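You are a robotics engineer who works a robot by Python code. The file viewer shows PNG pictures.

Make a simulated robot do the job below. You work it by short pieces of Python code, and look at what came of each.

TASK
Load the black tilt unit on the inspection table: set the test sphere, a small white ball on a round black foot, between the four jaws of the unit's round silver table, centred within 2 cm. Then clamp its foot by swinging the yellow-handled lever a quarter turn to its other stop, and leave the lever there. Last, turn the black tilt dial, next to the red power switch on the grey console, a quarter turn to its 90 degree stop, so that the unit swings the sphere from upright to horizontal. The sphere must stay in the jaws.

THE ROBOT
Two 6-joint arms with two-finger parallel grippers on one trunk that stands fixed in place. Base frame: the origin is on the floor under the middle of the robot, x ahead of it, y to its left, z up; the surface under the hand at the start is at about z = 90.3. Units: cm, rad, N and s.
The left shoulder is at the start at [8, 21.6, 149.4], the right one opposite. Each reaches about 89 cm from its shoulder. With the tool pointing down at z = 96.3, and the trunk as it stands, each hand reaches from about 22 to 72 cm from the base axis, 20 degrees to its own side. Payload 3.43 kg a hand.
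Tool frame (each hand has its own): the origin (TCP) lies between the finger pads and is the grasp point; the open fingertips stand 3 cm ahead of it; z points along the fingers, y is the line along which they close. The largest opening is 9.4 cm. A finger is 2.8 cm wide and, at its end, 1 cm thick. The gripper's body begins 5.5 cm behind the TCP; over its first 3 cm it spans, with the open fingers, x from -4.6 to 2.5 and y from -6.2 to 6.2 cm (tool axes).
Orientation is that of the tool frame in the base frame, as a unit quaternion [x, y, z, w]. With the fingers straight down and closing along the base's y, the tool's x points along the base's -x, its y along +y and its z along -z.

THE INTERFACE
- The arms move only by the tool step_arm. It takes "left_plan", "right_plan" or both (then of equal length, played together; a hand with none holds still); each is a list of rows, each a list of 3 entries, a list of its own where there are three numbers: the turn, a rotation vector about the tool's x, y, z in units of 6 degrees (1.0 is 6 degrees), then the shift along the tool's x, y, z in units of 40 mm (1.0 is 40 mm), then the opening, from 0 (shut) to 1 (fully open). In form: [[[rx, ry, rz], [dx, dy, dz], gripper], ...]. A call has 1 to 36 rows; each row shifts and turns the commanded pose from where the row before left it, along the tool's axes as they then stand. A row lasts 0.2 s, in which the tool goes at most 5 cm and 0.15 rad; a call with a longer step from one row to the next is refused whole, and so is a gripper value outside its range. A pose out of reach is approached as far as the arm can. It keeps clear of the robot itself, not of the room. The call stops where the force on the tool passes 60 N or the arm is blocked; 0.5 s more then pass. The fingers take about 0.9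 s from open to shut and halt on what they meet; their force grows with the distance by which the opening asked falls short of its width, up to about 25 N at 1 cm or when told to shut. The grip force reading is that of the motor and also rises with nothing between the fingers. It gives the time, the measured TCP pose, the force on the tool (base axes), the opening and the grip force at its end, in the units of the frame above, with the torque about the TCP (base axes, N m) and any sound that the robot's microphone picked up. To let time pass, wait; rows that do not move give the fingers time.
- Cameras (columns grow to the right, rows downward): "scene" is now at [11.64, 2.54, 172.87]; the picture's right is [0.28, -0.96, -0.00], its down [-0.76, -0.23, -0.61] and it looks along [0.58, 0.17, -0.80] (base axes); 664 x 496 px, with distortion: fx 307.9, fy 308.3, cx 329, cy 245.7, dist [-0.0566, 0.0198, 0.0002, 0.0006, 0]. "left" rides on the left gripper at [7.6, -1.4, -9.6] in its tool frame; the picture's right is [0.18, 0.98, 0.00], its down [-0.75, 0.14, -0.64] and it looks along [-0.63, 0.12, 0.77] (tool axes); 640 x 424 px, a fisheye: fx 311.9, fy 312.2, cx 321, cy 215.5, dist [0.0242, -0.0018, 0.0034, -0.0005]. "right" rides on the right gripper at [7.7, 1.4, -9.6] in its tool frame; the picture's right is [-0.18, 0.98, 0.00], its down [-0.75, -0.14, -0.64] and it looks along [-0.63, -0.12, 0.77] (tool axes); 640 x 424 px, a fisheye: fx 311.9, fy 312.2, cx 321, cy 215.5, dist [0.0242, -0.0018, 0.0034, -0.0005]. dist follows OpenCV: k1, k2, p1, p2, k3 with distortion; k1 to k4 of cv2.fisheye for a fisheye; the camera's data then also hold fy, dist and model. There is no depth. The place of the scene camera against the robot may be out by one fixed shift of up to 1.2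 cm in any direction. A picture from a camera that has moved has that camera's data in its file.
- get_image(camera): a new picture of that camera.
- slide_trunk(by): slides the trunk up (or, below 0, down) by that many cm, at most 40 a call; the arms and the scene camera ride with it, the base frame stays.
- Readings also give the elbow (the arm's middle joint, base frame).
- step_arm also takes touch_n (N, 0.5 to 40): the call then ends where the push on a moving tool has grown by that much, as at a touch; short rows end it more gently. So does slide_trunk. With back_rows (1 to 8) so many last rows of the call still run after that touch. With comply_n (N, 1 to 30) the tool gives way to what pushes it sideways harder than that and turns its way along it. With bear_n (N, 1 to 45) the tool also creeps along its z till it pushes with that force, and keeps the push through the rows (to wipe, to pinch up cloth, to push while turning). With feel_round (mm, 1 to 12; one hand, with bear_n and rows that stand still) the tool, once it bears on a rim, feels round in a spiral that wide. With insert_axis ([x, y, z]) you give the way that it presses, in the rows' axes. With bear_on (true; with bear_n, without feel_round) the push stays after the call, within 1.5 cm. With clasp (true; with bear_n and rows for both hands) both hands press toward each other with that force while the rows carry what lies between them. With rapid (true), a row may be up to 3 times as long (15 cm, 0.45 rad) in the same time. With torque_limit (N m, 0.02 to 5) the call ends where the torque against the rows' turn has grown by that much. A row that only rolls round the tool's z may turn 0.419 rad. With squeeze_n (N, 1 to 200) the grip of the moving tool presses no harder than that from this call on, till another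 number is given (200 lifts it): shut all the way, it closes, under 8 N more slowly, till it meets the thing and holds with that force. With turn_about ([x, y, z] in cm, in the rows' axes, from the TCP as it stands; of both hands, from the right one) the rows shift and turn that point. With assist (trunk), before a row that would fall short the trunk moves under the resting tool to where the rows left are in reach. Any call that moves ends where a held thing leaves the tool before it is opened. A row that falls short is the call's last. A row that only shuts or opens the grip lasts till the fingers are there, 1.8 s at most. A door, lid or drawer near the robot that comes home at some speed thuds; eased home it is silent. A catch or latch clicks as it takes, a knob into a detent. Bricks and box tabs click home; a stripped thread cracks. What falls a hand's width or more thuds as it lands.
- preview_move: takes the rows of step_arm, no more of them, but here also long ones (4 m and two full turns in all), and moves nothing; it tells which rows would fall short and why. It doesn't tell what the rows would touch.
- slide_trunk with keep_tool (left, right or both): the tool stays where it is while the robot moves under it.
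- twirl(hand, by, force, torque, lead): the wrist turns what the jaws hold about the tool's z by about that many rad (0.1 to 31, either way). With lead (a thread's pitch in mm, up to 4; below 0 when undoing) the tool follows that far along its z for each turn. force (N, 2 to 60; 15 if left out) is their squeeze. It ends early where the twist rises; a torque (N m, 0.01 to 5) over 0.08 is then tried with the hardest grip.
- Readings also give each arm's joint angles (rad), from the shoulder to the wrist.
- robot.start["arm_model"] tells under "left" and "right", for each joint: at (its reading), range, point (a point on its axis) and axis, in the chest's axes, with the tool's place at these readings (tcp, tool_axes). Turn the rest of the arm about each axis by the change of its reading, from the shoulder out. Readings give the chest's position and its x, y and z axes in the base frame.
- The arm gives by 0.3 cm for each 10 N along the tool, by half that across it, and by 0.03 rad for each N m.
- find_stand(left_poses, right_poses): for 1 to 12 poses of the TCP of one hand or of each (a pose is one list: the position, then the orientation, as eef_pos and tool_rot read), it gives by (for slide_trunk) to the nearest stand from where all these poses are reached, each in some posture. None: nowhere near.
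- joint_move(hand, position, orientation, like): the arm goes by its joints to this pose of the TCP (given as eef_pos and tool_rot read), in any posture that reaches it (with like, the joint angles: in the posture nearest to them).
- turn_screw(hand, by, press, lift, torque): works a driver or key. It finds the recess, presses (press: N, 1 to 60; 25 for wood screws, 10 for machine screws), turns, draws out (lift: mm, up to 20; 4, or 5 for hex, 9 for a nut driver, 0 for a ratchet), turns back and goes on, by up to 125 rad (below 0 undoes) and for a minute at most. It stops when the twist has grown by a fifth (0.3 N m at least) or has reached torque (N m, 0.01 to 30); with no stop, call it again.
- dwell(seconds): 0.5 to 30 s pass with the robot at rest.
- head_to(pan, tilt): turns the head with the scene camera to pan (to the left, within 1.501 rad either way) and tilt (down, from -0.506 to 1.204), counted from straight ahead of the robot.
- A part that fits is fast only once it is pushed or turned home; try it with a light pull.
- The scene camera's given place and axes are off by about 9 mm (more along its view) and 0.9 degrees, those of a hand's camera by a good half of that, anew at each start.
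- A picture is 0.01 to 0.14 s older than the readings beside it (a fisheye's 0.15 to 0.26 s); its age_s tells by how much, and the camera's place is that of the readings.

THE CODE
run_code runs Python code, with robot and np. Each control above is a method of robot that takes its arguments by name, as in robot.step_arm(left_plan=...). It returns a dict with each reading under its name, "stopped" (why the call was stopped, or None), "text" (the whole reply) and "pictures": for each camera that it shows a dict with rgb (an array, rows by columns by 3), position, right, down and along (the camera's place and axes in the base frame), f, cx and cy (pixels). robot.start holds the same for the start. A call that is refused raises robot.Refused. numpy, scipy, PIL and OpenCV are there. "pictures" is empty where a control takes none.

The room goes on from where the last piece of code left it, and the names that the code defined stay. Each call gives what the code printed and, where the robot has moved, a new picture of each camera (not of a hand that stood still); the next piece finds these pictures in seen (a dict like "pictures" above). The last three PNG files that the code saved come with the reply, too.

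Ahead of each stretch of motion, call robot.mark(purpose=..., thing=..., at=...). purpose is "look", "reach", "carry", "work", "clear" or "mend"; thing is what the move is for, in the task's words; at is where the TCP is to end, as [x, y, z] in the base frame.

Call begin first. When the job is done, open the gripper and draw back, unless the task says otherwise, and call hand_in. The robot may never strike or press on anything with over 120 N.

Request:
begin()

```text
The code runs in /workdir/runs/start0.
t: 0.0
left_eef_pos: [68.25, 21.55, 117.09]
left_tool_rot: [0.0, 1.0, 0.0, 0.0]
left_force: [-0.6, 0.1, -0.3]
left_wrist_torque: [-0.02, 0.01, 0.01]
left_finger_gap: 9.41
left_finger_force: 0.2
left_joint angles: [0.0, 0.848, 0.0, 1.134, 0.0, -1.984, 0.0]
left_elbow: [37.78, 21.84, 128.26]
right_eef_pos: [68.31, -21.6, 116.31]
right_tool_rot: [0.0, 1.0, 0.0, 0.0]
right_force: [-0.1, -0.4, 0.4]
right_wrist_torque: [0.01, -0.02, 0.0]
right_finger_gap: 9.41
right_finger_force: 0.2
right_joint angles: [0.0, 0.841, 0.0, 1.124, 0.0, -1.965, 0.0]
right_elbow: [37.46, -21.71, 128.14]
trunk travel left (down, up): [-82.5, 1.5]
chest position: [0.01, -0.06, 149.34]
chest axes: [[1.0, 0.0, -0.0003], [0.0, 1.0, 0.0], [0.0003, 0.0, 1.0]]
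head pan, tilt: [0.288, 0.92]
at 0 s; pictures: scene, right, left
```

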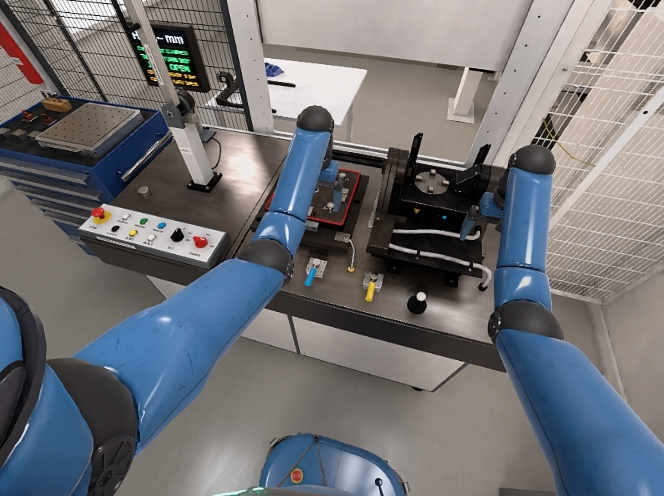

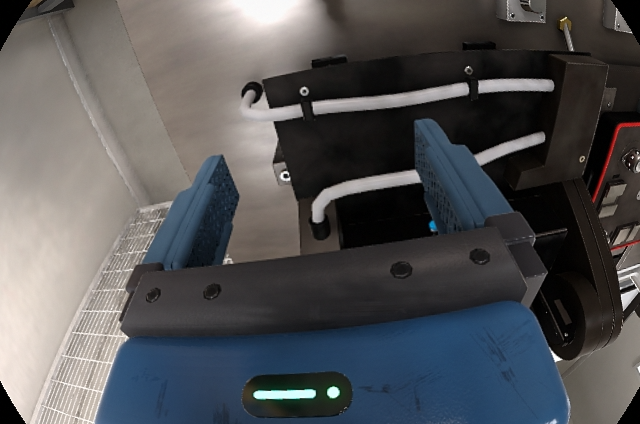

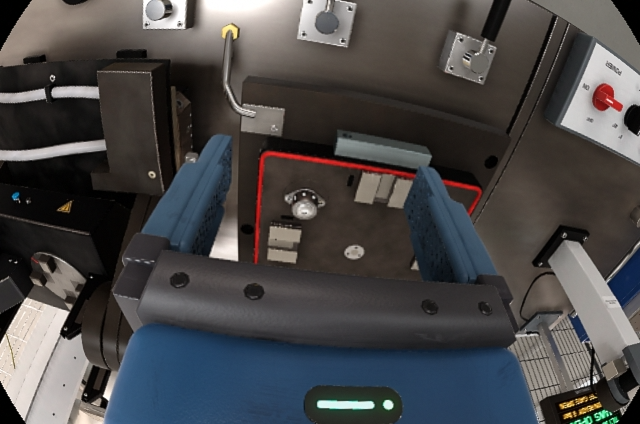

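```python
import numpy as np, cv2
from PIL import Image
S=robot.start
print(S.keys())
for k,p in S['pictures'].items():
    print(k,{a:(b if a!='rgb' else b.shape) for a,b in p.items()})
print(S['arm_model'])
def crop(p,box,s,name):
    im=Image.fromarray(p['rgb']).crop(box)
    im=im.resize((int(im.width*s),int(im.height*s)),Image.LANCZOS); im.save(name)
P=S['pictures']
crop(P['scene'],(330,110,520,330),5,'a.png')
crop(P['scene'],(60,170,250,290),6,'b.png')
crop(P['scene'],(0,0,664,496),2,'c.png')
```

```text
dict_keys(['stopped', 'text', 't', 'left_eef_pos', 'left_tool_rot', 'left_force', 'left_wrist_torque', 'left_finger_gap', 'left_finger_force', 'left_joint angles', 'left_elbow', 'right_eef_pos', 'right_tool_rot', 'right_force', 'right_wrist_torque', 'right_finger_gap', 'right_finger_force', 'right_joint angles', 'right_elbow', 'trunk travel left (down, up)', 'chest position', 'chest axes', 'head pan, tilt', 'pictures', 'arm_model'])
scene {'position': array([ 11.64,   2.54, 172.87]), 'right': array([ 2.838e-01, -9.589e-01, -1.000e-04]), 'down': array([-0.7626, -0.2256, -0.6063]), 'along': array([ 0.5813,  0.1721, -0.7953]), 'f': 307.9, 'cx': 329.0, 'cy': 245.7, 'fy': 308.3, 'dist': array([-0.0566,  0.0198,  0.0002,  0.0006,  0.    ]), 'model': 'radial', 'age_s': 0.029, 'rgb': (496, 664, 3)}
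right {'position': array([ 60.62, -20.03, 125.71]), 'right': array([ 1.846e-01,  9.828e-01, -6.000e-04]), 'down': array([ 0.7532, -0.1412,  0.6424]), 'along': array([ 0.6313, -0.119 , -0.7664]), 'f': 311.9, 'cx': 321.0, 'cy': 215.5, 'fy': 312.2, 'dist': array([ 0.0242, -0.0018,  0.0034, -0.0005]), 'model': 'fisheye', 'age_s': 0.183, 'rgb': (424, 640, 3)}
left {'position': array([ 60.51,  20.18, 126.6 ]), 'right': array([-1.854e-01,  9.826e-01, -6.000e-04]), 'down': array([0.753 , 0.1425, 0.6424]), 'along': array([ 0.6314,  0.1186, -0.7663]), 'f': 311.9, 'cx': 321.0, 'cy': 215.5, 'fy': 312.2, 'dist': array([ 0.0242, -0.0018,  0.0034, -0.0005]), 'model': 'fisheye', 'age_s': 0.205, 'rgb': (424, 640, 3)}
{'left': {'at': [0.0, 0.84893, 0.0, 1.13534, -0.00017, -1.98426, 0.0], 'range': [[-1.8675, 1.8675], [-1.15192, 2.16421], [0.0, 0.0], [0.03491, 2.56563], [-2.86234, 2.86234], [-2.00713, 2.00713], [-3.00197, 3.00197]], 'point': [[7.94, 21.56, 10.21], [7.95, 21.56, 0.02], [16.11, 21.56, -7.16], [37.61, 21.56, -21.14], [48.4, 21.56, -20.44], [68.17, 21.56, -11.75], [68.17, 21.56, -18.75]], 'axis': [[-0.0003, 0.0, 1.0], [-0.0001, -1.0, 0.0], [0.0, 0.0, 0.0], [-0.0001, -1.0, 0.0], [-0.9156, 0.0, -0.4021], [0.0, -1.0, -0.0001], [-0.0003, -0.0001, 1.0]], 'slides': [False, False, False, False, False, False, False], 'tcp': [68.18, 21.56, -32.25], 'tool_axes': [[-1.0, 0.0001, -0.0003], [0.0001, 1.0, 0.0001], [0.0003, 0.0001, -1.0]]}, 'right': {'at': [0.0, 0.84107, 0.0, 1.12364, 0.0, -1.96472, 0.00017], 'range': [[-1.8675, 1.8675], [-1.15192, 2.16421], [0.0, 0.0], [0.03491, 2.56563], [-2.86234, 2.86234], [-2.00713, 2.00713], [-3.00197, 3.00197]], 'point': [[7.94, -21.56, 10.21], [7.95, -21.56, 0.02], [16.06, -21.56, -7.22], [37.44, -21.56, -21.37], [48.24, -21.56, -20.88], [68.18, -21.56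, -12.58], [68.18, -21.56, -19.58]], 'axis': [[0.0003, 0.0, -1.0], [0.0, -1.0, 0.0], [0.0, 0.0, 0.0], [0.0, -1.0, 0.0], [0.9233, 0.0, 0.3842], [0.0, -1.0, 0.0], [0.0005, 0.0, -1.0]], 'slides': [False, False, False, False, False, False, False], 'tcp': [68.19, -21.56, -33.08], 'tool_axes': [[-1.0, 0.0002, -0.0005], [0.0002, 1.0, 0.0], [0.0005, 0.0, -1.0]]}}
at 0 s; pictures: a.png, b.png, c.png
```

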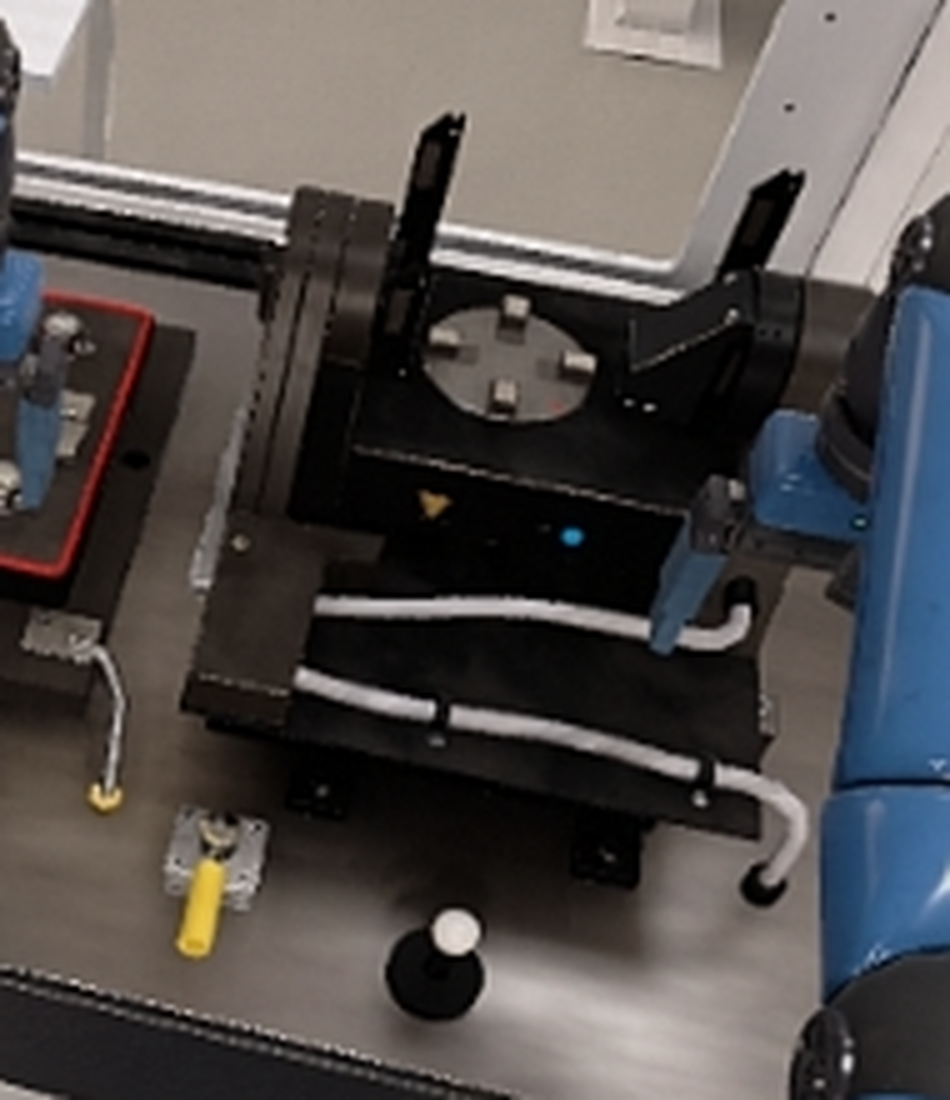

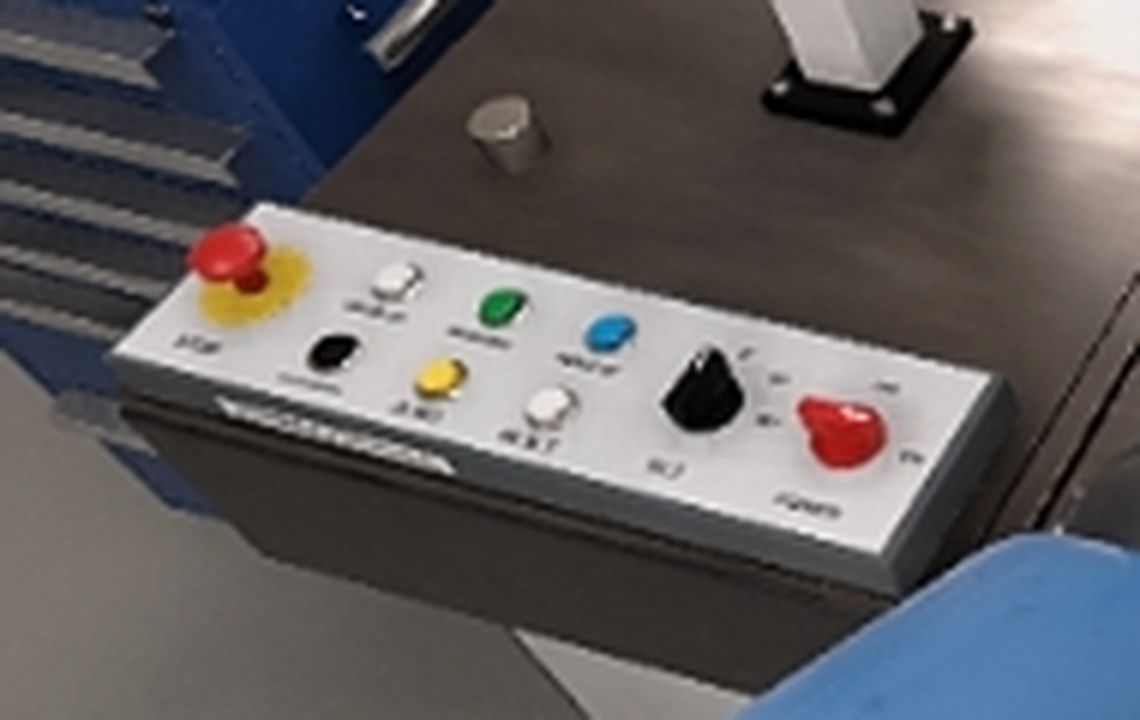

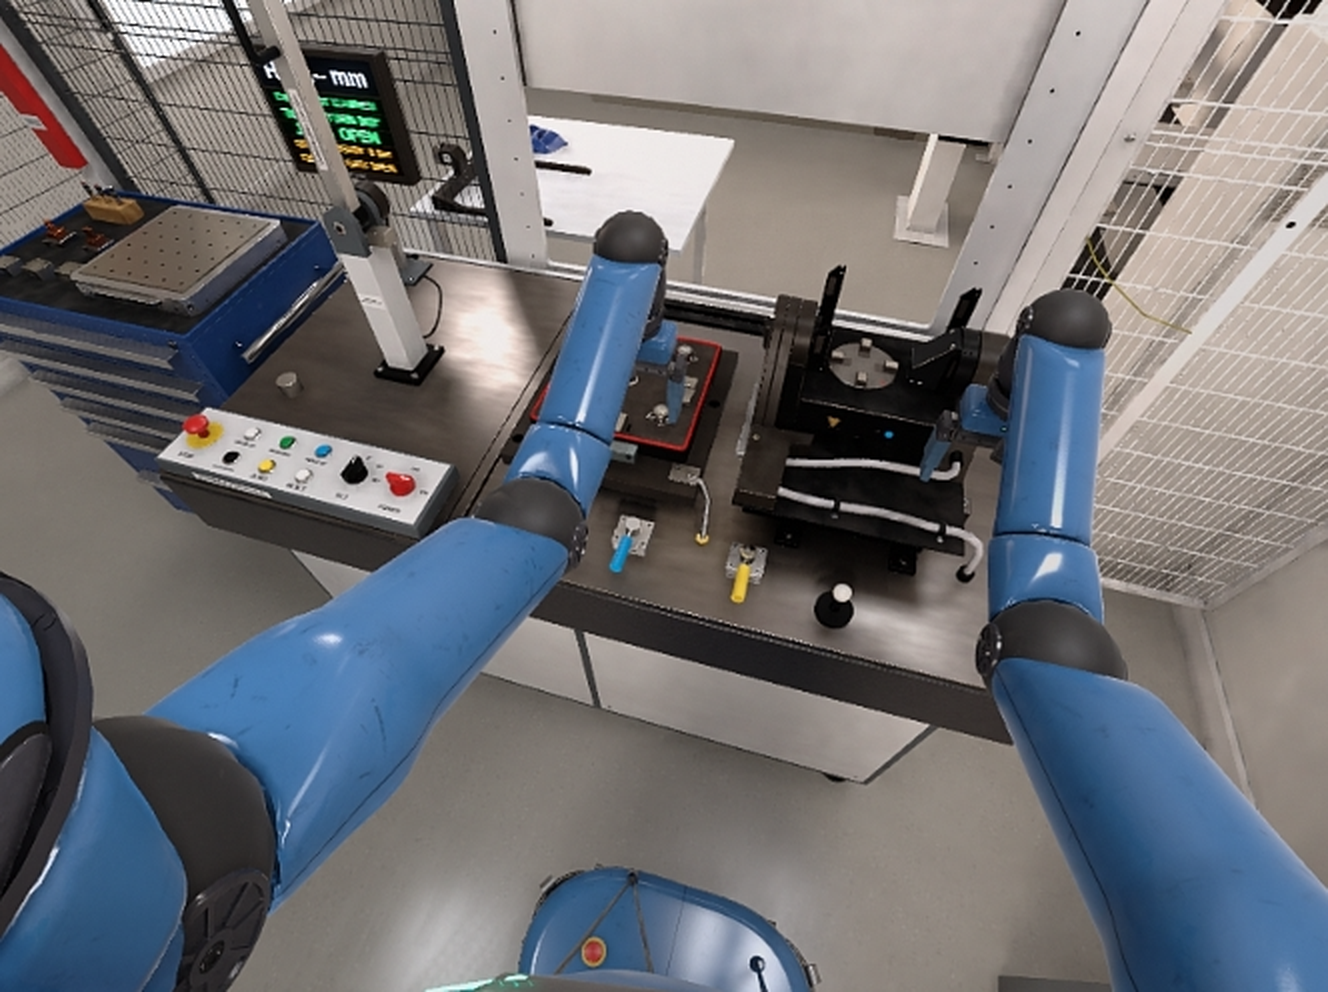

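```python
from scipy.spatial.transform import Rotation as Rot
def KD(p):
    return np.array([[p['f'],0,p['cx']],[0,p['fy'],p['cy']],[0,0,1.]]), np.array(p['dist'],float)
def ray(p,uv):
    K,D=KD(p); pt=np.array([[uv]],float)
    if p['model']=='fisheye': n=cv2.fisheye.undistortPoints(pt,K,D.reshape(4,1))[0,0]
    else: n=cv2.undistortPointsIter(pt,K,D,None,None,(3,100,1e-9))[0,0]
    d=n[0]*np.array(p['right'])+n[1]*np.array(p['down'])+np.array(p['along'])
    return np.array(p['position'],float), d/np.linalg.norm(d)
def proj(p,X):
    K,D=KD(p); X=np.atleast_2d(np.array(X,float))-p['position']
    C=np.stack([X@p['right'],X@p['down'],X@p['along']],1)
    if p['model']=='fisheye': u,_=cv2.fisheye.projectPoints(C.reshape(-1,1,3),np.zeros(3),np.zeros(3),K,D.reshape(4,1))
    else: u,_=cv2.projectPoints(C,np.zeros(3),np.zeros(3),K,D)
    return u.reshape(-1,2)
def onz(p,uv,z):
    o,d=ray(p,uv); return o+d*(z-o[2])/d[2]
def tri(*obs):
    A=np.zeros((3,3));b=np.zeros(3);R=[]
    for p,uv in obs:
        o,d=ray(p,uv);M=np.eye(3)-np.outer(d,d);A+=M;b+=M@o;R.append((o,M))
    X=np.linalg.solve(A,b)
    return X.round(2),[round(float(np.linalg.norm(M@(X-o))),2) for o,M in R]
def crop(p,box,s,name,gamma=1.0,grid=0):
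    a=p['rgb']
    if gamma!=1: a=(255*(a/255.)**gamma).astype(np.uint8)
    im=Image.fromarray(a).crop(box)
    im=im.resize((int(im.width*s),int(im.height*s)),Image.BICUBIC)
    if grid:
        from PIL import ImageDraw
        d=ImageDraw.Draw(im)
        for x in range((box[0]//grid+1)*grid,box[2],grid):
            X=(x-box[0]+.5)*s; d.line([(X,0),(X,10)],fill=(0,255,0)); d.text((X+2,10),str(x),fill=(0,255,0))
            for y in range((box[1]//grid+1)*grid,box[3],grid):
                Y=(y-box[1]+.5)*s; d.ellipse([X-1,Y-1,X+1,Y+1],fill=(0,255,0))
        for y in range((box[1]//grid+1)*grid,box[3],grid):
            Y=(y-box[1]+.5)*s; d.line([(0,Y),(10,Y)],fill=(0,255,0)); d.text((12,Y-5),str(y),fill=(0,255,0))
    im.save(name)
P0=P
crop(P['left'],(0,0,320,424),3,'a.png',0.6,20)
crop(P['left'],(400,0,640,200),5,'b.png',0.8,20)
crop(P['scene'],(380,120,500,230),9,'c.png',0.55,10)
```

```text
at 0 s; pictures: a.png, b.png, c.png
```

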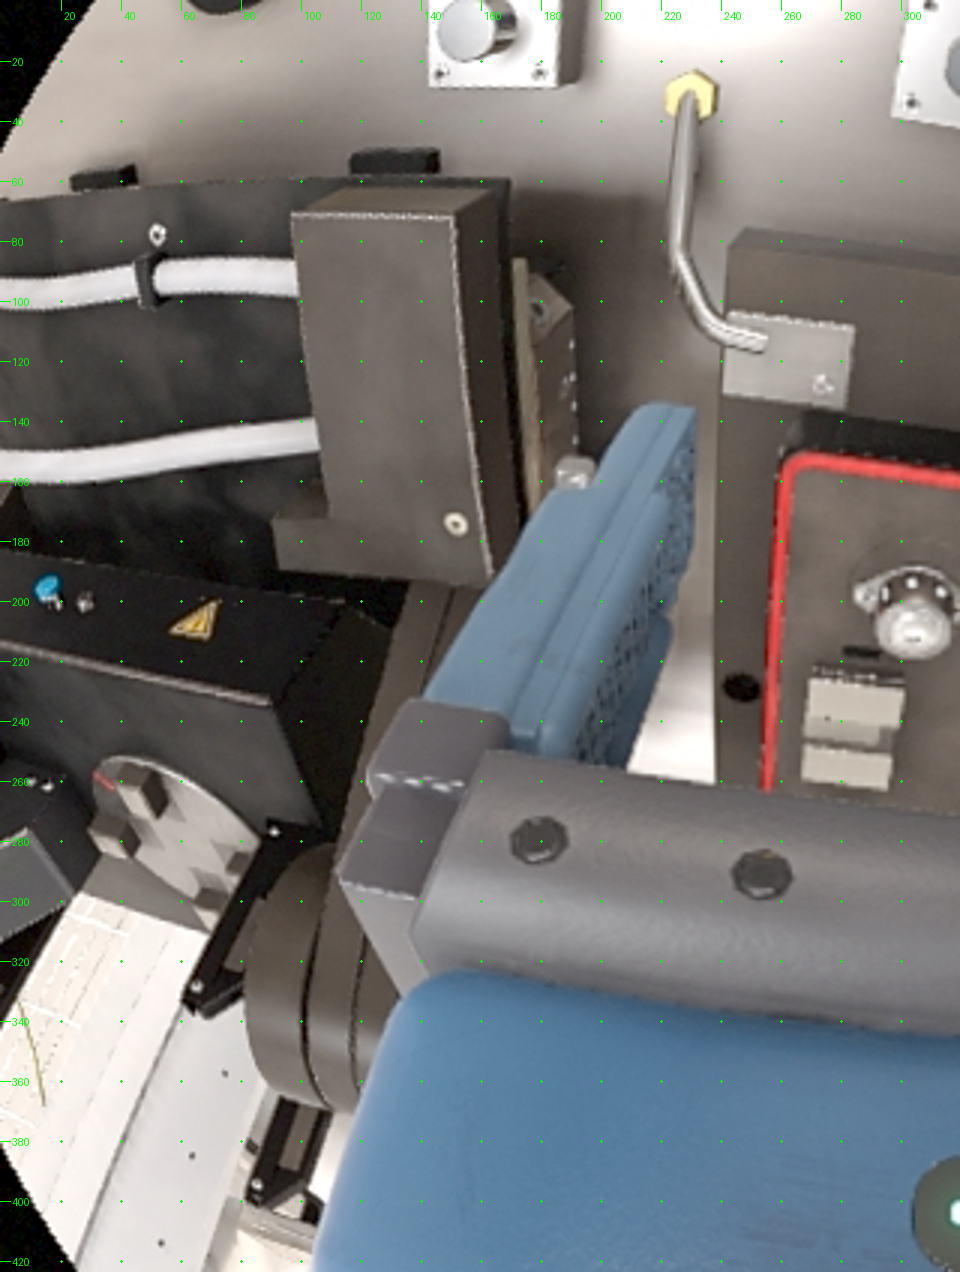

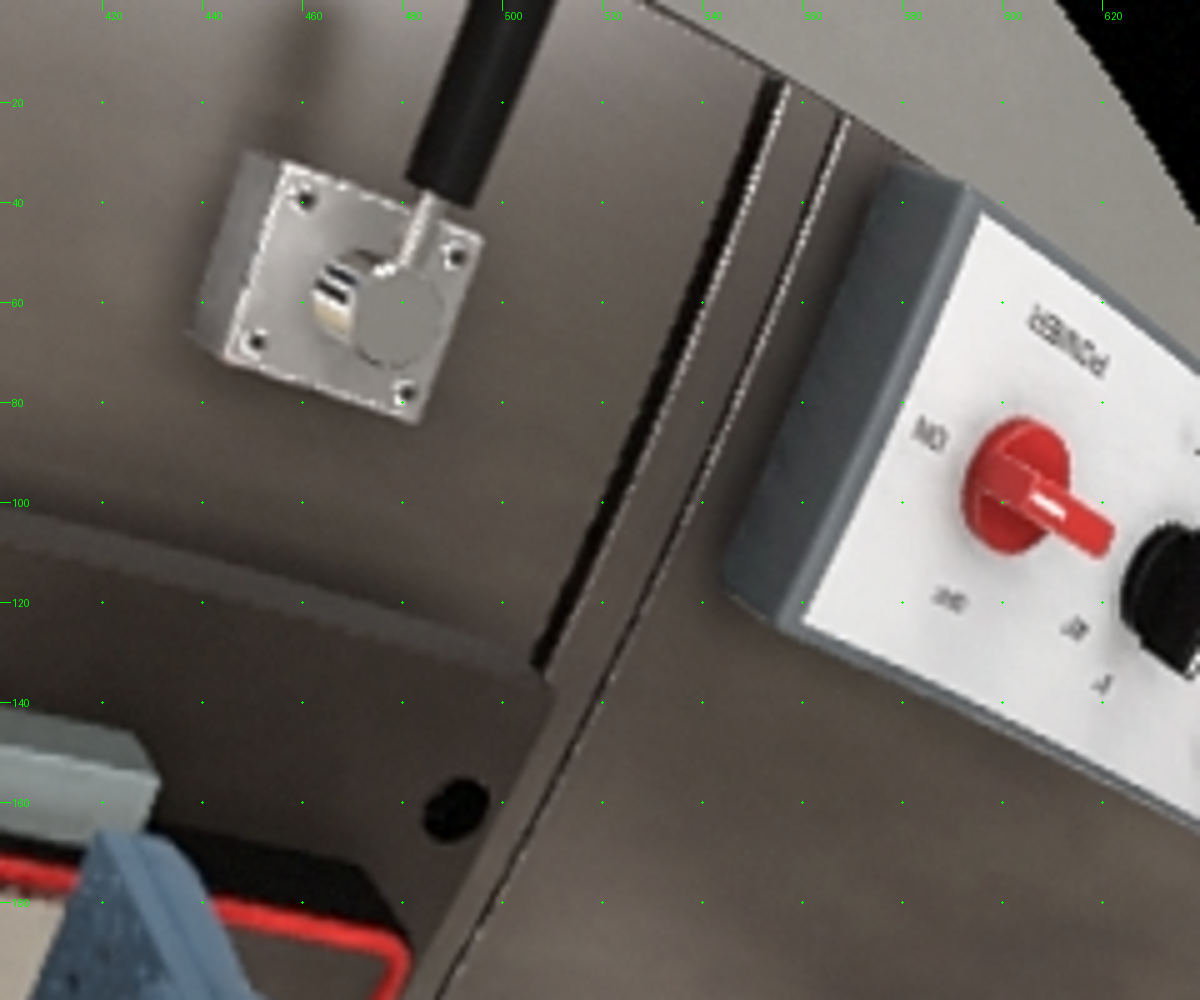

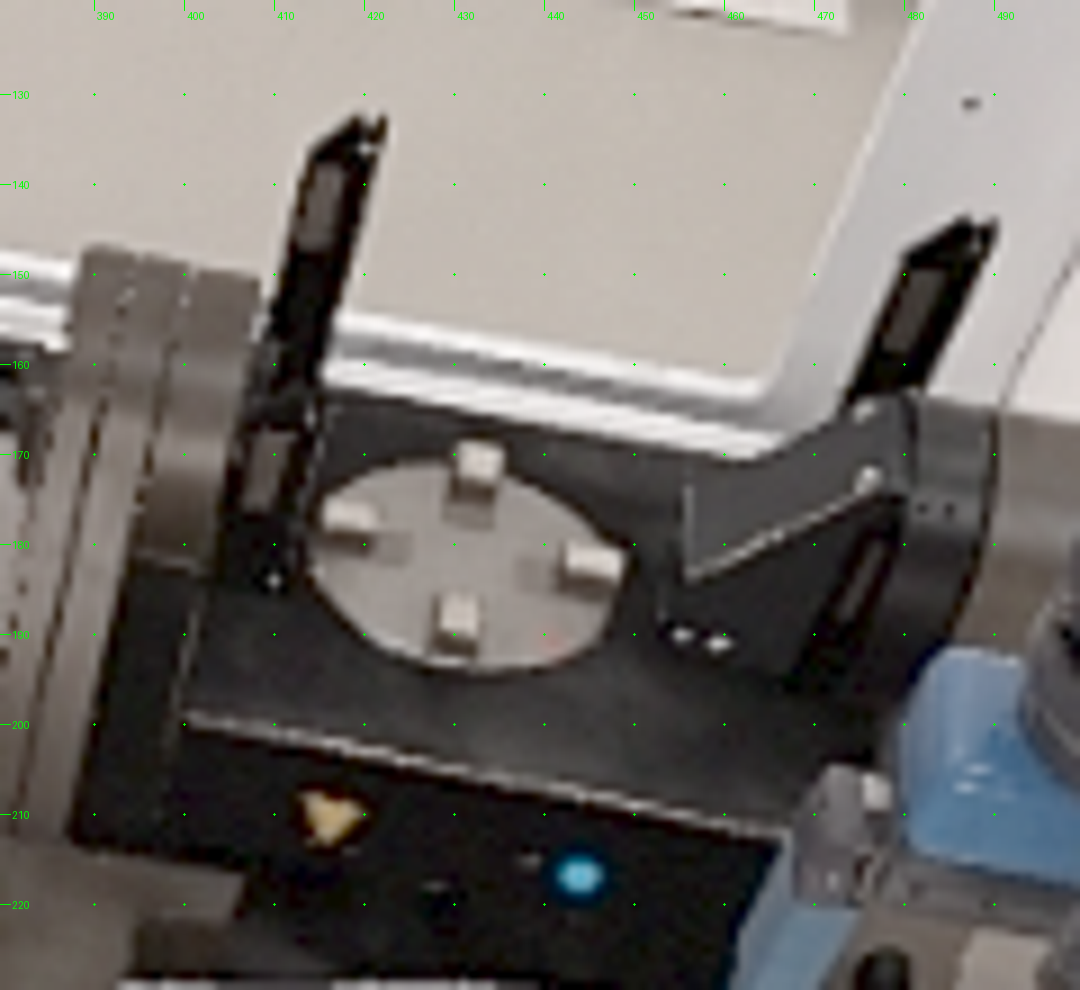

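```python
crop(P['scene'],(290,240,450,330),7,'a.png',0.6,10)
crop(P['right'],(400,0,640,424),3,'b.png',0.55,20)
crop(P['scene'],(155,210,235,275),12,'c.png',0.7,10)
sc,L,R_=P['scene'],P['left'],P['right']
print('blue led',tri((sc,(444,216.8)),(L,(15.3,195))))
print('triangle',tri((sc,(416.3,210)),(L,(66,208))))
print('brass',tri((sc,(351,269)),(L,(230,32)),(R_,(566,23))))
print('corner',tri((sc,(400,199)),(L,(89,233))))
print('screw',tri((sc,(410,184)),(L,(91,277))))
print('jaw front',tri((sc,(430.4,187.8)),(L,(44,266))))
print('jaw right',tri((sc,(445.3,182)),(L,(34,280))))
print('red mark',tri((sc,(441,191)),(L,(34,260))))
print('screw2',tri((sc,(377.6,218)),(L,(151.3,174)),(R_,(582,159))))
```

```text
blue led (array([ 81.35, -12.79, 105.44]), [0.18, 0.18])
triangle (array([ 82.13,  -4.47, 105.12]), [0.21, 0.21])
brass (array([65.46, 10.85, 89.66]), [0.25, 0.64, 0.61])
corner (array([ 81.76,   1.12, 108.41]), [0.11, 0.11])
screw (array([ 88.47,  -0.87, 109.11]), [0.09, 0.09])
jaw front (array([ 87.28,  -6.98, 110.14]), [0.05, 0.05])
jaw right (array([ 91.28, -11.18, 110.17]), [0.05, 0.05])
red mark (array([ 88.48, -10.43, 108.86]), [0.16, 0.16])
screw2 (array([ 78.24,   6.21, 101.78]), [0.26, 0.44, 0.48])
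at 0 s; pictures: a.png, b.png, c.png
```

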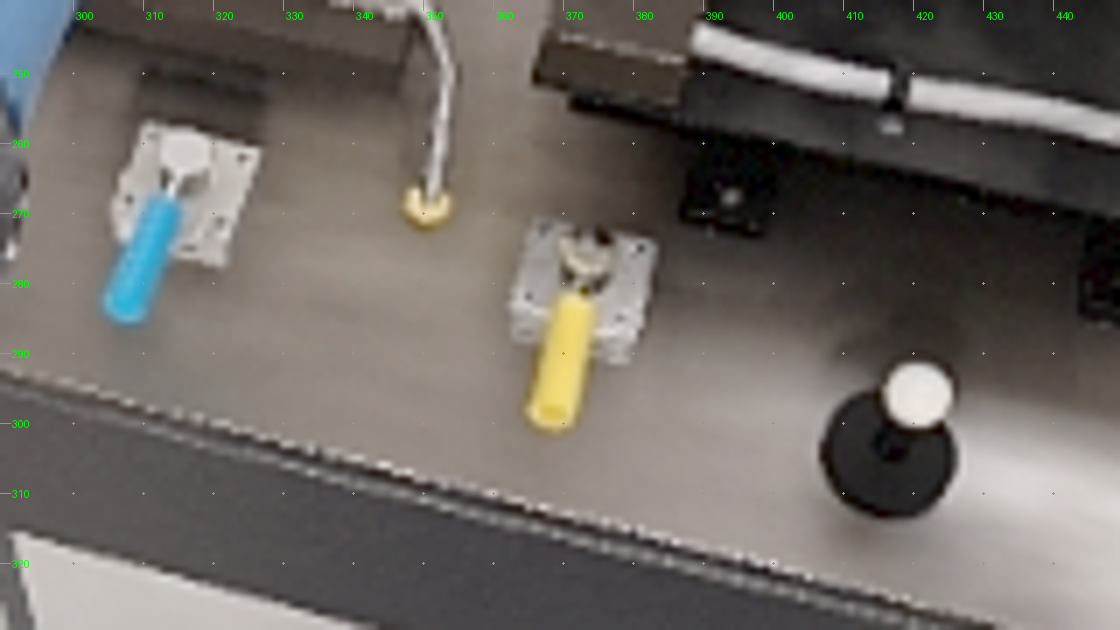

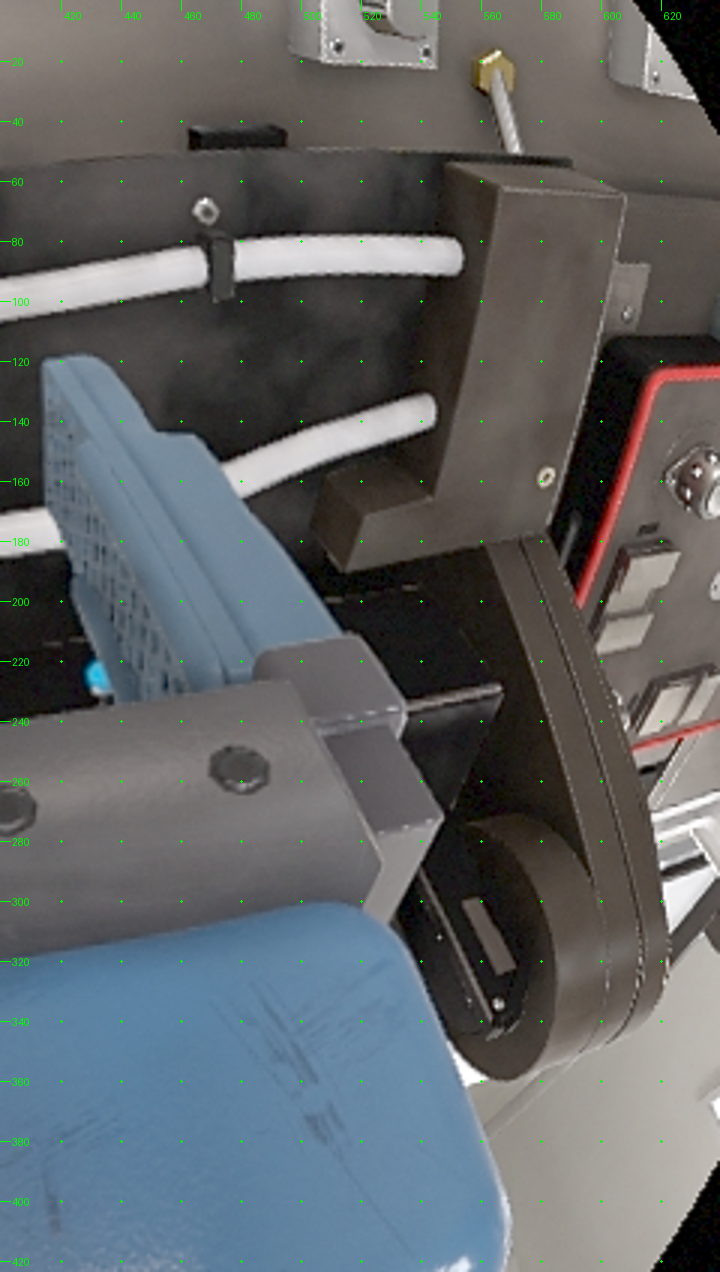

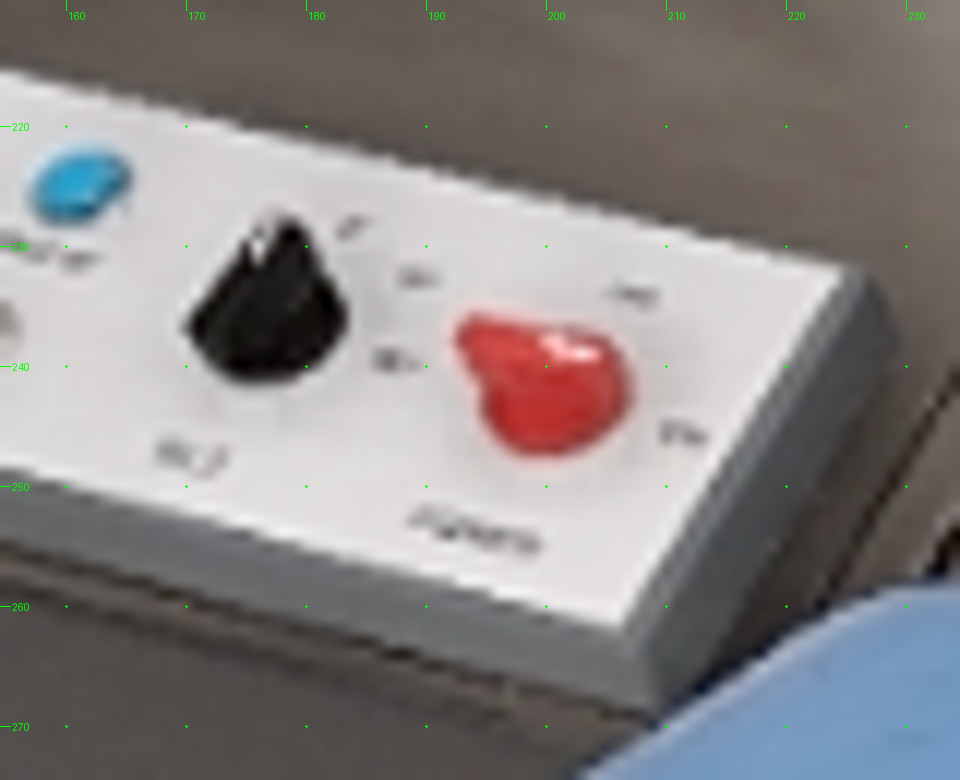

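```python
print('brass LR',tri((L,(230,32)),(R_,(564.5,23.5))), 'SL',tri((sc,(350.7,269)),(L,(230,32))),'SR',tri((sc,(350.7,269)),(R_,(564.5,23.5))))
print('screw2 LR',tri((L,(151.3,174)),(R_,(582,159))))
print('corner LR',tri((L,(89,233)),(R_,(566,229))))
print('lever plate screw far right',tri((L,(146.5,24.2)),(R_,(512,15.5))),tri((sc,(381,275)),(L,(146.5,24.2)),(R_,(512,15.5))))
print('lever plate screw far left',tri((L,(179.8,24.2)),(R_,(541.6,17))),tri((sc,(367,272.5)),(L,(179.8,24.2)),(R_,(541.6,17))))
print('hub top',tri((sc,(373,275)),(L,(154,11))))
for z in (90.3,91.3,92): print('foot',z,onz(sc,(416.5,304.3),z),onz(sc,(406.7,304.3),z),onz(sc,(426.3,304.3),z))
for z in (94,95,96,97,98,99): print('ball',z,onz(sc,(420.7,295.8),z),np.linalg.norm(onz(sc,(415.8,295.8),z)-onz(sc,(425.6,295.8),z)))
for z in (93,94,95,96): print('lever',z,onz(sc,(372,282),z),onz(sc,(368.3,298.5),z))
print('dial',tri((sc,(176,229.5)),(L,(639,132))))
print('0deg',tri((sc,(183.8,228.3)),(L,(620,136))),'45',tri((sc,(189.4,232.7)),(L,(614.5,125))),'off',tri((sc,(207.3,234)),(L,(589.6,119.5))),'on',tri((sc,(211.5,245.7)),(L,(585.6,86.7))),'power',tri((sc,(194,253.6)),(L,(613,68))))
print('corners',tri((sc,(225,232)),(L,(560.4,123.5))),tri((sc,(206.3,261.7)),(L,(595.6,42))))
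print('mast L top',tri((sc,(420.3,136)),(L,(85,394.5))))
print('mast L front top',tri((L,(65,328.3)),(R_,(565.6,334))))
for uv in [(432.9,170.6),(418.3,176.8),(430.4,187.8),(445.3,182)]: print(onz(sc,uv,110.2))
for uv in [(413.6,181),(448.5,184),(429,171),(433,194.3)]: print(onz(sc,uv,108.9))
```

```text
brass LR (array([65.54, 10.62, 89.48]), [0.57, 0.57]) SL (array([65.89, 10.92, 89.39]), [0.4, 0.4]) SR (array([65.27, 11.02, 89.3 ]), [0.37, 0.37])
screw2 LR (array([ 78.22,   6.03, 101.77]), [0.43, 0.43])
corner LR (array([ 82.04,   0.72, 107.81]), [0.38, 0.38])
lever plate screw far right (array([64.72,  0.94, 91.56]), [0.54, 0.54]) (array([64.72,  1.14, 91.54]), [0.29, 0.57, 0.57])
lever plate screw far left (array([64.7 ,  5.2 , 91.54]), [0.54, 0.54]) (array([64.65,  5.45, 91.38]), [0.38, 0.66, 0.49])
hub top (array([63.16,  3.43, 93.63]), [0.55, 0.55])
foot 90.3 [ 58.45090007 -10.60892264  90.3       ] [57.6385607  -7.80610561 90.3       ] [ 59.26340526 -13.41881195  90.3       ]
foot 91.3 [ 57.88397624 -10.44967688  91.3       ] [57.08147507 -7.68080459 91.3       ] [ 58.68664124 -13.2255358   91.3       ]
foot 92 [ 57.48712957 -10.33820485  92.        ] [56.69151513 -7.59309387 92.        ] [ 58.28290642 -13.09024249  92.        ]
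ball 94 [ 59.40335815 -10.86177755  94.        ] 2.8452327869571414
ball 95 [ 58.79776213 -10.69185518  95.        ] 2.8091578181862853
ball 96 [ 58.19216611 -10.5219328   96.        ] 2.7730828494154314
ball 97 [ 57.58657008 -10.35201043  97.        ] 2.7370078806445806
ball 98 [ 56.98097406 -10.18208806  98.        ] 2.700932911873728
ball 99 [ 56.37537804 -10.01216568  99.        ] 2.6648579431028754
lever 93 [60.57285484  3.58818979 93.        ] [54.86128348  3.49224654 93.        ]
lever 94 [59.96019859  3.57506609 94.        ] [54.32013807  3.48032408 94.        ]
lever 95 [59.34754234  3.56194239 95.        ] [53.77899267  3.46840162 95.        ]
lever 96 [58.73488609  3.54881869 96.        ] [53.23784726  3.45647917 96.        ]
dial (array([61.14, 71.54, 93.96]), [0.04, 0.04])
0deg (array([63.76, 71.09, 91.46]), [0.26, 0.26]) 45 (array([62.62, 68.1 , 91.45]), [0.22, 0.22]) off (array([63.88, 61.7 , 91.46]), [0.22, 0.22]) on (array([59.82, 57.73, 91.41]), [0.23, 0.23]) power (array([55.13, 61.54, 91.51]), [0.3, 0.3])
corners (array([66.42, 56.17, 91.53]), [0.2, 0.2]) (array([53.46, 55.93, 91.57]), [0.26, 0.26])
mast L top (array([ 97.21,  -0.59, 120.35]), [0.03, 0.03])
mast L front top (array([ 88.52,  -0.84, 115.72]), [0.32, 0.32])
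[ 95.55933527  -7.04733202 110.2       ]
[ 91.14492085  -2.89393284 110.2       ]
[ 87.12632531  -6.9722819  110.2       ]
[ 91.15765121 -11.18042661 110.2       ]
[ 90.33178059  -1.80522443 108.9       ]
[ 92.14647376 -12.48807937 108.9       ]
[ 96.71635481  -6.03974362 108.9       ]
[ 85.98567319  -8.18075929 108.9       ]
at 0 s; pictures: none, as the robot has not moved
```

```python
crop(P['scene'],(250,150,380,290),7,'a.png',0.6,10)
crop(P['scene'],(440,130,570,300),6,'b.png',0.6,10)
print(proj(sc,R_['position']),proj(sc,S['right_eef_pos']),proj(sc,[68.31,-21.6+5.2,113.3]),proj(sc,[68.25,21.55-5.2,114.1]))
print('red corner',tri((L,(261,154)),(R_,(618,125))))
print('pipe plate screw',tri((L,(274,128)),(R_,(608.7,104))))
AM=S['arm_model']
def fk(hand,q,chest):
    m=AM[hand];T=np.eye(4);pts=[]
    for i in range(7):
        ax=np.array(m['axis'][i]);p=np.array(m['point'][i])
        pts.append(T[:3,:3]@p+T[:3,3]+chest)
        if np.linalg.norm(ax)<.5: continue
        Rr=Rot.from_rotvec(ax/np.linalg.norm(ax)*(q[i]-m['at'][i])).as_matrix()
        A=np.eye(4);A[:3,:3]=Rr;A[:3,3]=p-Rr@p;T=T@A
    return T[:3,:3]@np.array(m['tcp'])+T[:3,3]+chest, T[:3,:3]@np.array(m['tool_axes']).T, np.array(pts)
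from scipy.optimize import least_squares
def ik(hand,pos,Rm,dz,q0=None):
    chest=np.array(S['chest position'])+[0,0,dz]
    idx=[0,1,3,4,5,6];rg=np.array(AM[hand]['range'])[idx]
    q0=np.array(AM[hand]['at'] if q0 is None else q0)
    def full(x): q=np.zeros(7);q[idx]=x;return q
    def f(x):
        p,Rr,_=fk(hand,full(x),chest)
        return np.r_[p-pos,20*Rot.from_matrix(Rr@Rm.T).as_rotvec()]
    r=least_squares(f,np.clip(q0[idx],rg[:,0]+1e-4,rg[:,1]-1e-4),bounds=(rg[:,0],rg[:,1]))
    q=full(r.x);return q.round(3),round(np.linalg.norm(r.fun),2),fk(hand,q,chest)[2][[3,5]].round(1)
DOWN=np.diag([-1.,1,-1])
def ori(yaw,lean,roll=0):
    return (Rot.from_euler('z',yaw,degrees=True)*Rot.from_euler('y',-lean,degrees=True)).as_matrix()@DOWN@Rot.from_euler('z',roll,degrees=True).as_matrix()
for dz in (-12,-14,-16):
  for th in (62,65):
    Rg=ori(12.3,th);Rp=ori(10,th)
    print(dz,th,'pick',*ik('right',np.array([58.5,-10.6,95.5])-Rg[:,2],Rg,dz)[:2])
    print(dz,th,'place',*ik('right',np.array([91.2,-7,115])-Rp[:,2],Rp,dz)[:2])
```

```text
[[502.52295379 227.80209717]] [[490.53949922 231.38350925]] [[464.52730097 234.51690677]] [[339.61334266 205.69716578]]
red corner (array([76.95, 16.77, 96.96]), [0.55, 0.55])
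pipe plate screw (array([75.33, 17.57, 93.57]), [0.48, 0.48])
-12 62 pick [-0.215 -0.072  0.     1.904  0.    -0.75   0.   ] 0.0
-12 62 place [-1.740e-01  1.072e+00  0.000e+00  6.700e-01  1.000e-03 -6.610e-01
 -1.000e-03] 0.0
-12 65 pick [-0.215 -0.089  0.     1.89  -0.    -0.667  0.   ] 0.0
-12 65 place [-1.740e-01  1.039e+00  0.000e+00  7.080e-01  1.000e-03 -6.120e-01
 -2.000e-03] 0.0
-14 62 pick [-0.215 -0.062  0.     1.957  0.    -0.814  0.   ] 0.0
-14 62 place [-1.740e-01  1.082e+00  0.000e+00  7.120e-01  1.000e-03 -7.130e-01
 -1.000e-03] 0.0
-14 65 pick [-0.215 -0.081  0.     1.945 -0.    -0.73   0.   ] 0.0
-14 65 place [-1.740e-01  1.048e+00  0.000e+00  7.510e-01  1.000e-03 -6.650e-01
 -1.000e-03] 0.0
-16 62 pick [-0.215 -0.049  0.     2.007  0.    -0.877  0.   ] 0.0
-16 62 place [-1.740e-01  1.097e+00  0.000e+00  7.450e-01  1.000e-03 -7.600e-01
 -1.000e-03] 0.0
-16 65 pick [-0.215 -0.069  0.     1.997  0.    -0.793  0.   ] 0.0
-16 65 place [-1.740e-01  1.063e+00  0.000e+00  7.840e-01  1.000e-03 -7.130e-01
 -1.000e-03] 0.0
at 0 s; pictures: a.png, b.png
```

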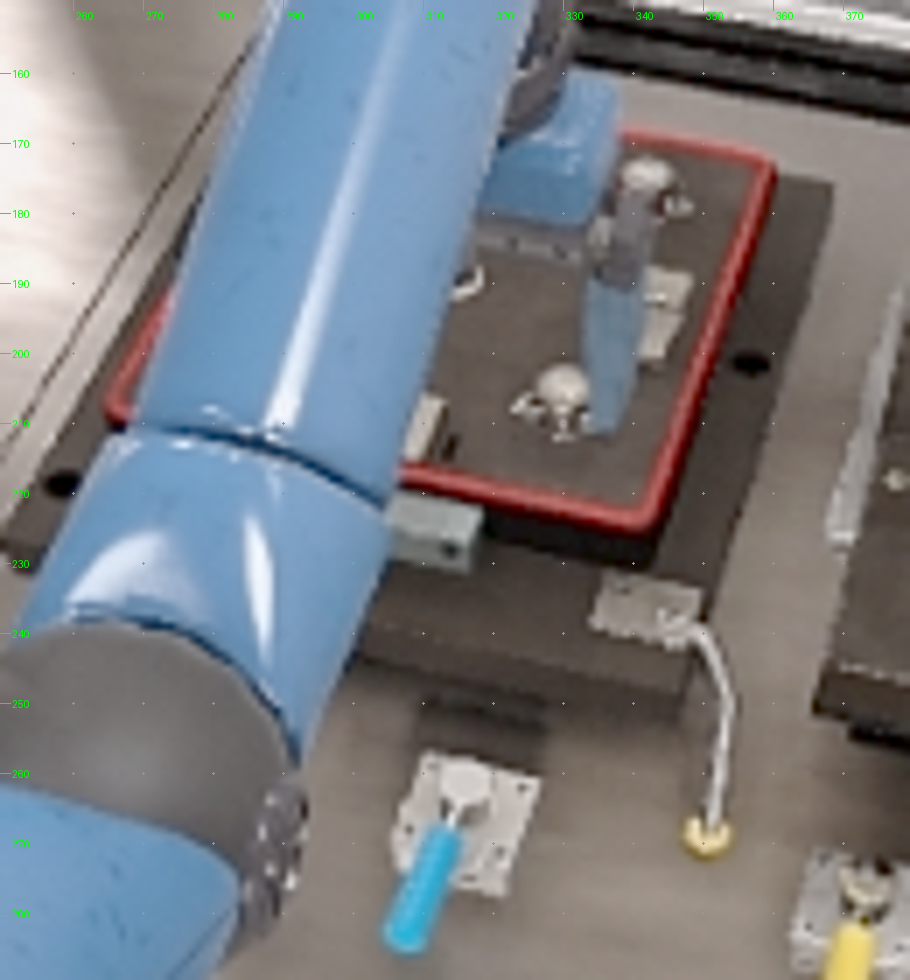

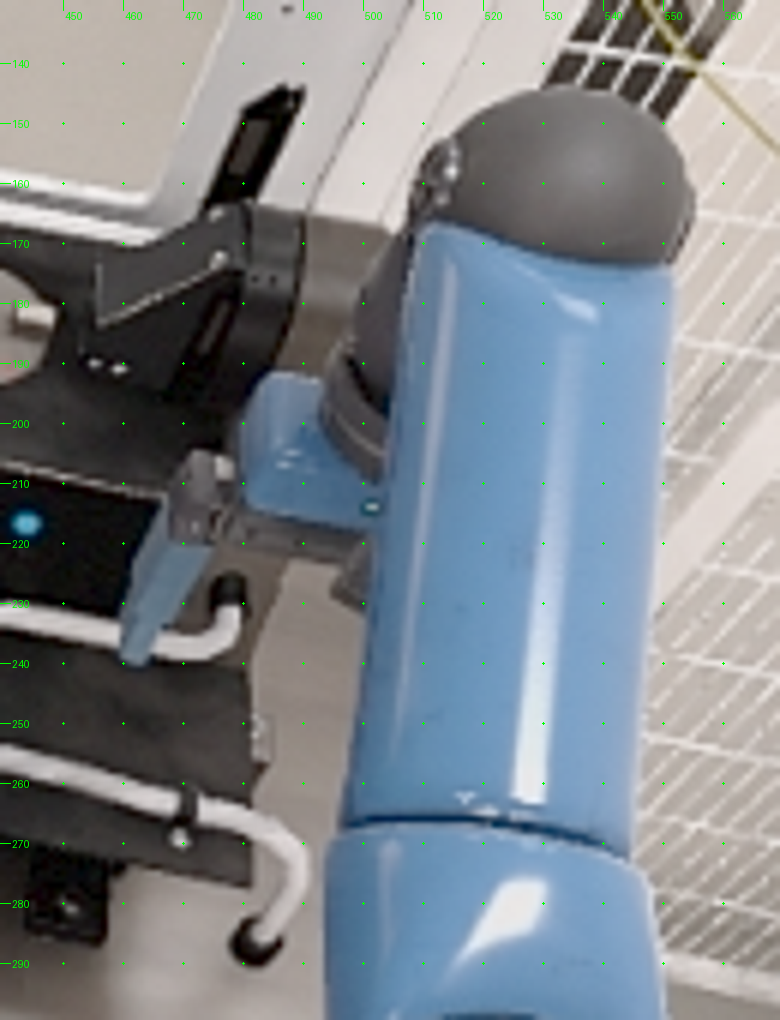

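```python
from scipy.spatial.transform import Slerp
from scipy.special import comb
np.set_printoptions(precision=2,suppress=True)
cmd={h:[np.array(S[h+'_eef_pos'],float),Rot.from_quat(S[h+'_tool_rot']).as_matrix(),1.0] for h in('left','right')}
def rows_from(h,poses):
    p,Rm,g=cmd[h];rows=[]
    for (p2,R2,g2) in poses:
        rows.append([(Rot.from_matrix(Rm.T@R2).as_rotvec()/np.radians(6)).tolist(),(Rm.T@(p2-p)/4).tolist(),float(np.clip(g2,0,1))])
        p,Rm=p2,R2
    return rows
def ease(n):
    t=np.arange(1,n+1)/n; return 0.5*t+0.5*(1-np.cos(np.pi*t))/2
def path(h,pos,Rm=None,g=None,via=(),v=3.5,w=0.11,nmin=2):
    p0,R0,g0=cmd[h];Rm=R0 if Rm is None else Rm;g=g0 if g is None else g
    C=np.array([p0,*via,pos],float);k=len(C)-1
    u=np.linspace(0,1,200)
    B=sum(comb(k,i)*(u**i*(1-u)**(k-i))[:,None]*C[i] for i in range(k+1))
    s=np.r_[0,np.cumsum(np.linalg.norm(np.diff(B,axis=0),axis=1))]+1e-9*u
    ang=Rot.from_matrix(R0.T@Rm).magnitude()
    n=int(max(nmin,np.ceil(1.29*s[-1]/v),np.ceil(1.29*ang/w)))
    sl=Slerp([0,1],Rot.from_matrix([R0,Rm]))
    return [(np.array([np.interp(e*s[-1],s,B[:,j]) for j in range(3)]),sl(min(e,1)).as_matrix(),g0+(g-g0)*e) for e in ease(n)]
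def show(r,h=None):
    for k,v in r.items():
        if k in('pictures','text','arm_model','chest axes','head pan, tilt'): continue
        if h and k.startswith('left' if h=='right' else 'right'): continue
        print(k,v,end='; ')
    print()
def run(h,poses,**kw):
    global last
    r=robot.step_arm(**{h+'_plan':rows_from(h,poses)},**kw);last=r
    if r['stopped']: cmd[h]=[np.array(r[h+'_eef_pos'],float),Rot.from_quat(r[h+'_tool_rot']).as_matrix(),poses[-1][2]]
    else: cmd[h]=list(poses[-1])
    show(r,h);return r
def prev(h,poses): print(robot.preview_move(**{h+'_plan':rows_from(h,poses)})['text'])
Rg=ori(12.3,62);ball=np.array([58.5,-10.6,95.5])
pre=ball-9*Rg[:,2]
ps=path('right',pre+[0,0,12],Rg,0.7,w=0.13)
print(len(ps));pv=robot.preview_move(right_plan=rows_from('right',ps));print(pv)
```

```text
11
{'stopped': None, 'text': 'every row is in reach', 'every row is in reach': '', 'pictures': {}}
at 0 s; pictures: scene
```

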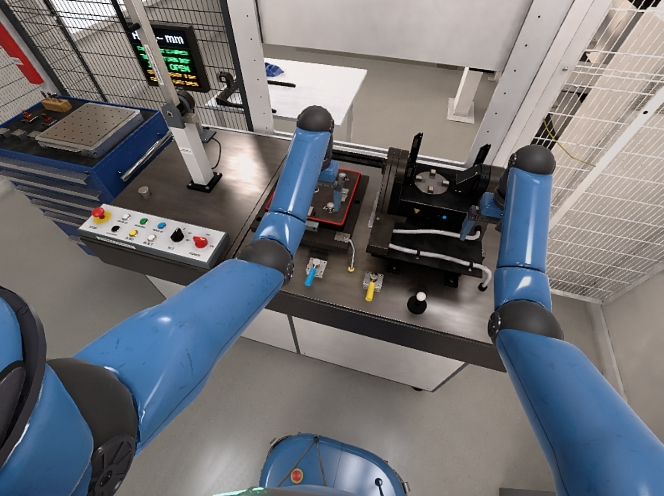

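```python
robot.mark(purpose='reach',thing='test sphere',at=(ball-Rg[:,2]).tolist())
r=run('right',ps)
print(cmd['right'][0],Rot.from_matrix(cmd['right'][1]).as_quat(),r['pictures'].keys())
```

```text
stopped None; t 2.6; right_eef_pos [50.7, -12.34, 111.69]; right_tool_rot [-0.091, 0.852, 0.056, 0.513]; right_force [0.0, 0.1, 0.7]; right_wrist_torque [0.02, -0.03, 0.01]; right_finger_gap 6.62; right_finger_force 0.1; right_joint angles [-0.213, -0.251, 0.0, 2.19, 0.002, -0.855, 0.0]; right_elbow [2.86, -22.91, 113.41]; right joints allow a turn about the tool's z of [2.967, -2.967]; trunk travel left (down, up) [-82.5, 1.5]; chest position [0.11, -0.04, 149.45]; 
[ 50.74 -12.29 111.73] [-0.09  0.85  0.06  0.51] dict_keys([])
at 3 s; pictures: scene, right
```

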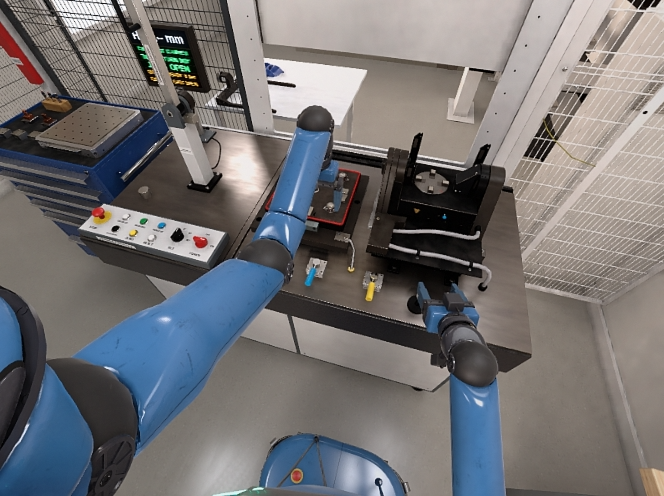

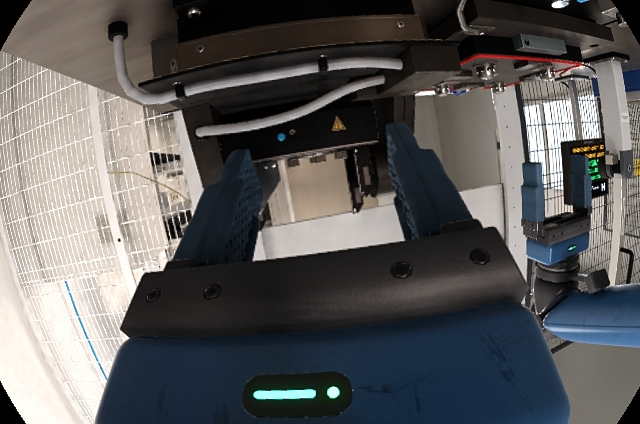

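```python
P1=dict(seen)
crop(P1['right'],(230,100,400,240),6,'a.png',0.7,10)
crop(P1['right'],(490,140,640,350),5,'b.png',0.7,10)
r=robot.slide_trunk(by=-12);show(r)
for h in cmd: cmd[h][0]=cmd[h][0]+[0,0,-12]
```

```text
stopped None; t 4.6; left_eef_pos [68.28, 21.55, 105.09]; left_tool_rot [0.0, 1.0, 0.0, 0.0]; left_force [-0.2, -0.6, -0.5]; left_wrist_torque [0.01, -0.02, -0.03]; left_finger_gap 9.41; left_finger_force 0.1; left_joint angles [0.0, 0.85, 0.0, 1.136, 0.0, -1.986, 0.0]; left_elbow [37.73, 21.42, 116.37]; right_eef_pos [50.57, -12.4, 99.73]; right_tool_rot [-0.091, 0.852, 0.056, 0.513]; right_force [-0.6, 0.1, 0.6]; right_wrist_torque [0.0, -0.01, 0.02]; right_finger_gap 6.62; right_finger_force 0.0; right_joint angles [-0.211, -0.251, 0.0, 2.19, 0.007, -0.855, -0.003]; right_elbow [2.74, -22.68, 101.37]; trunk travel left (down, up) [-70.5, 13.5]; chest position [-0.01, 0.03, 137.38];
at 5 s; pictures: scene, right, left, a.png, b.png
```

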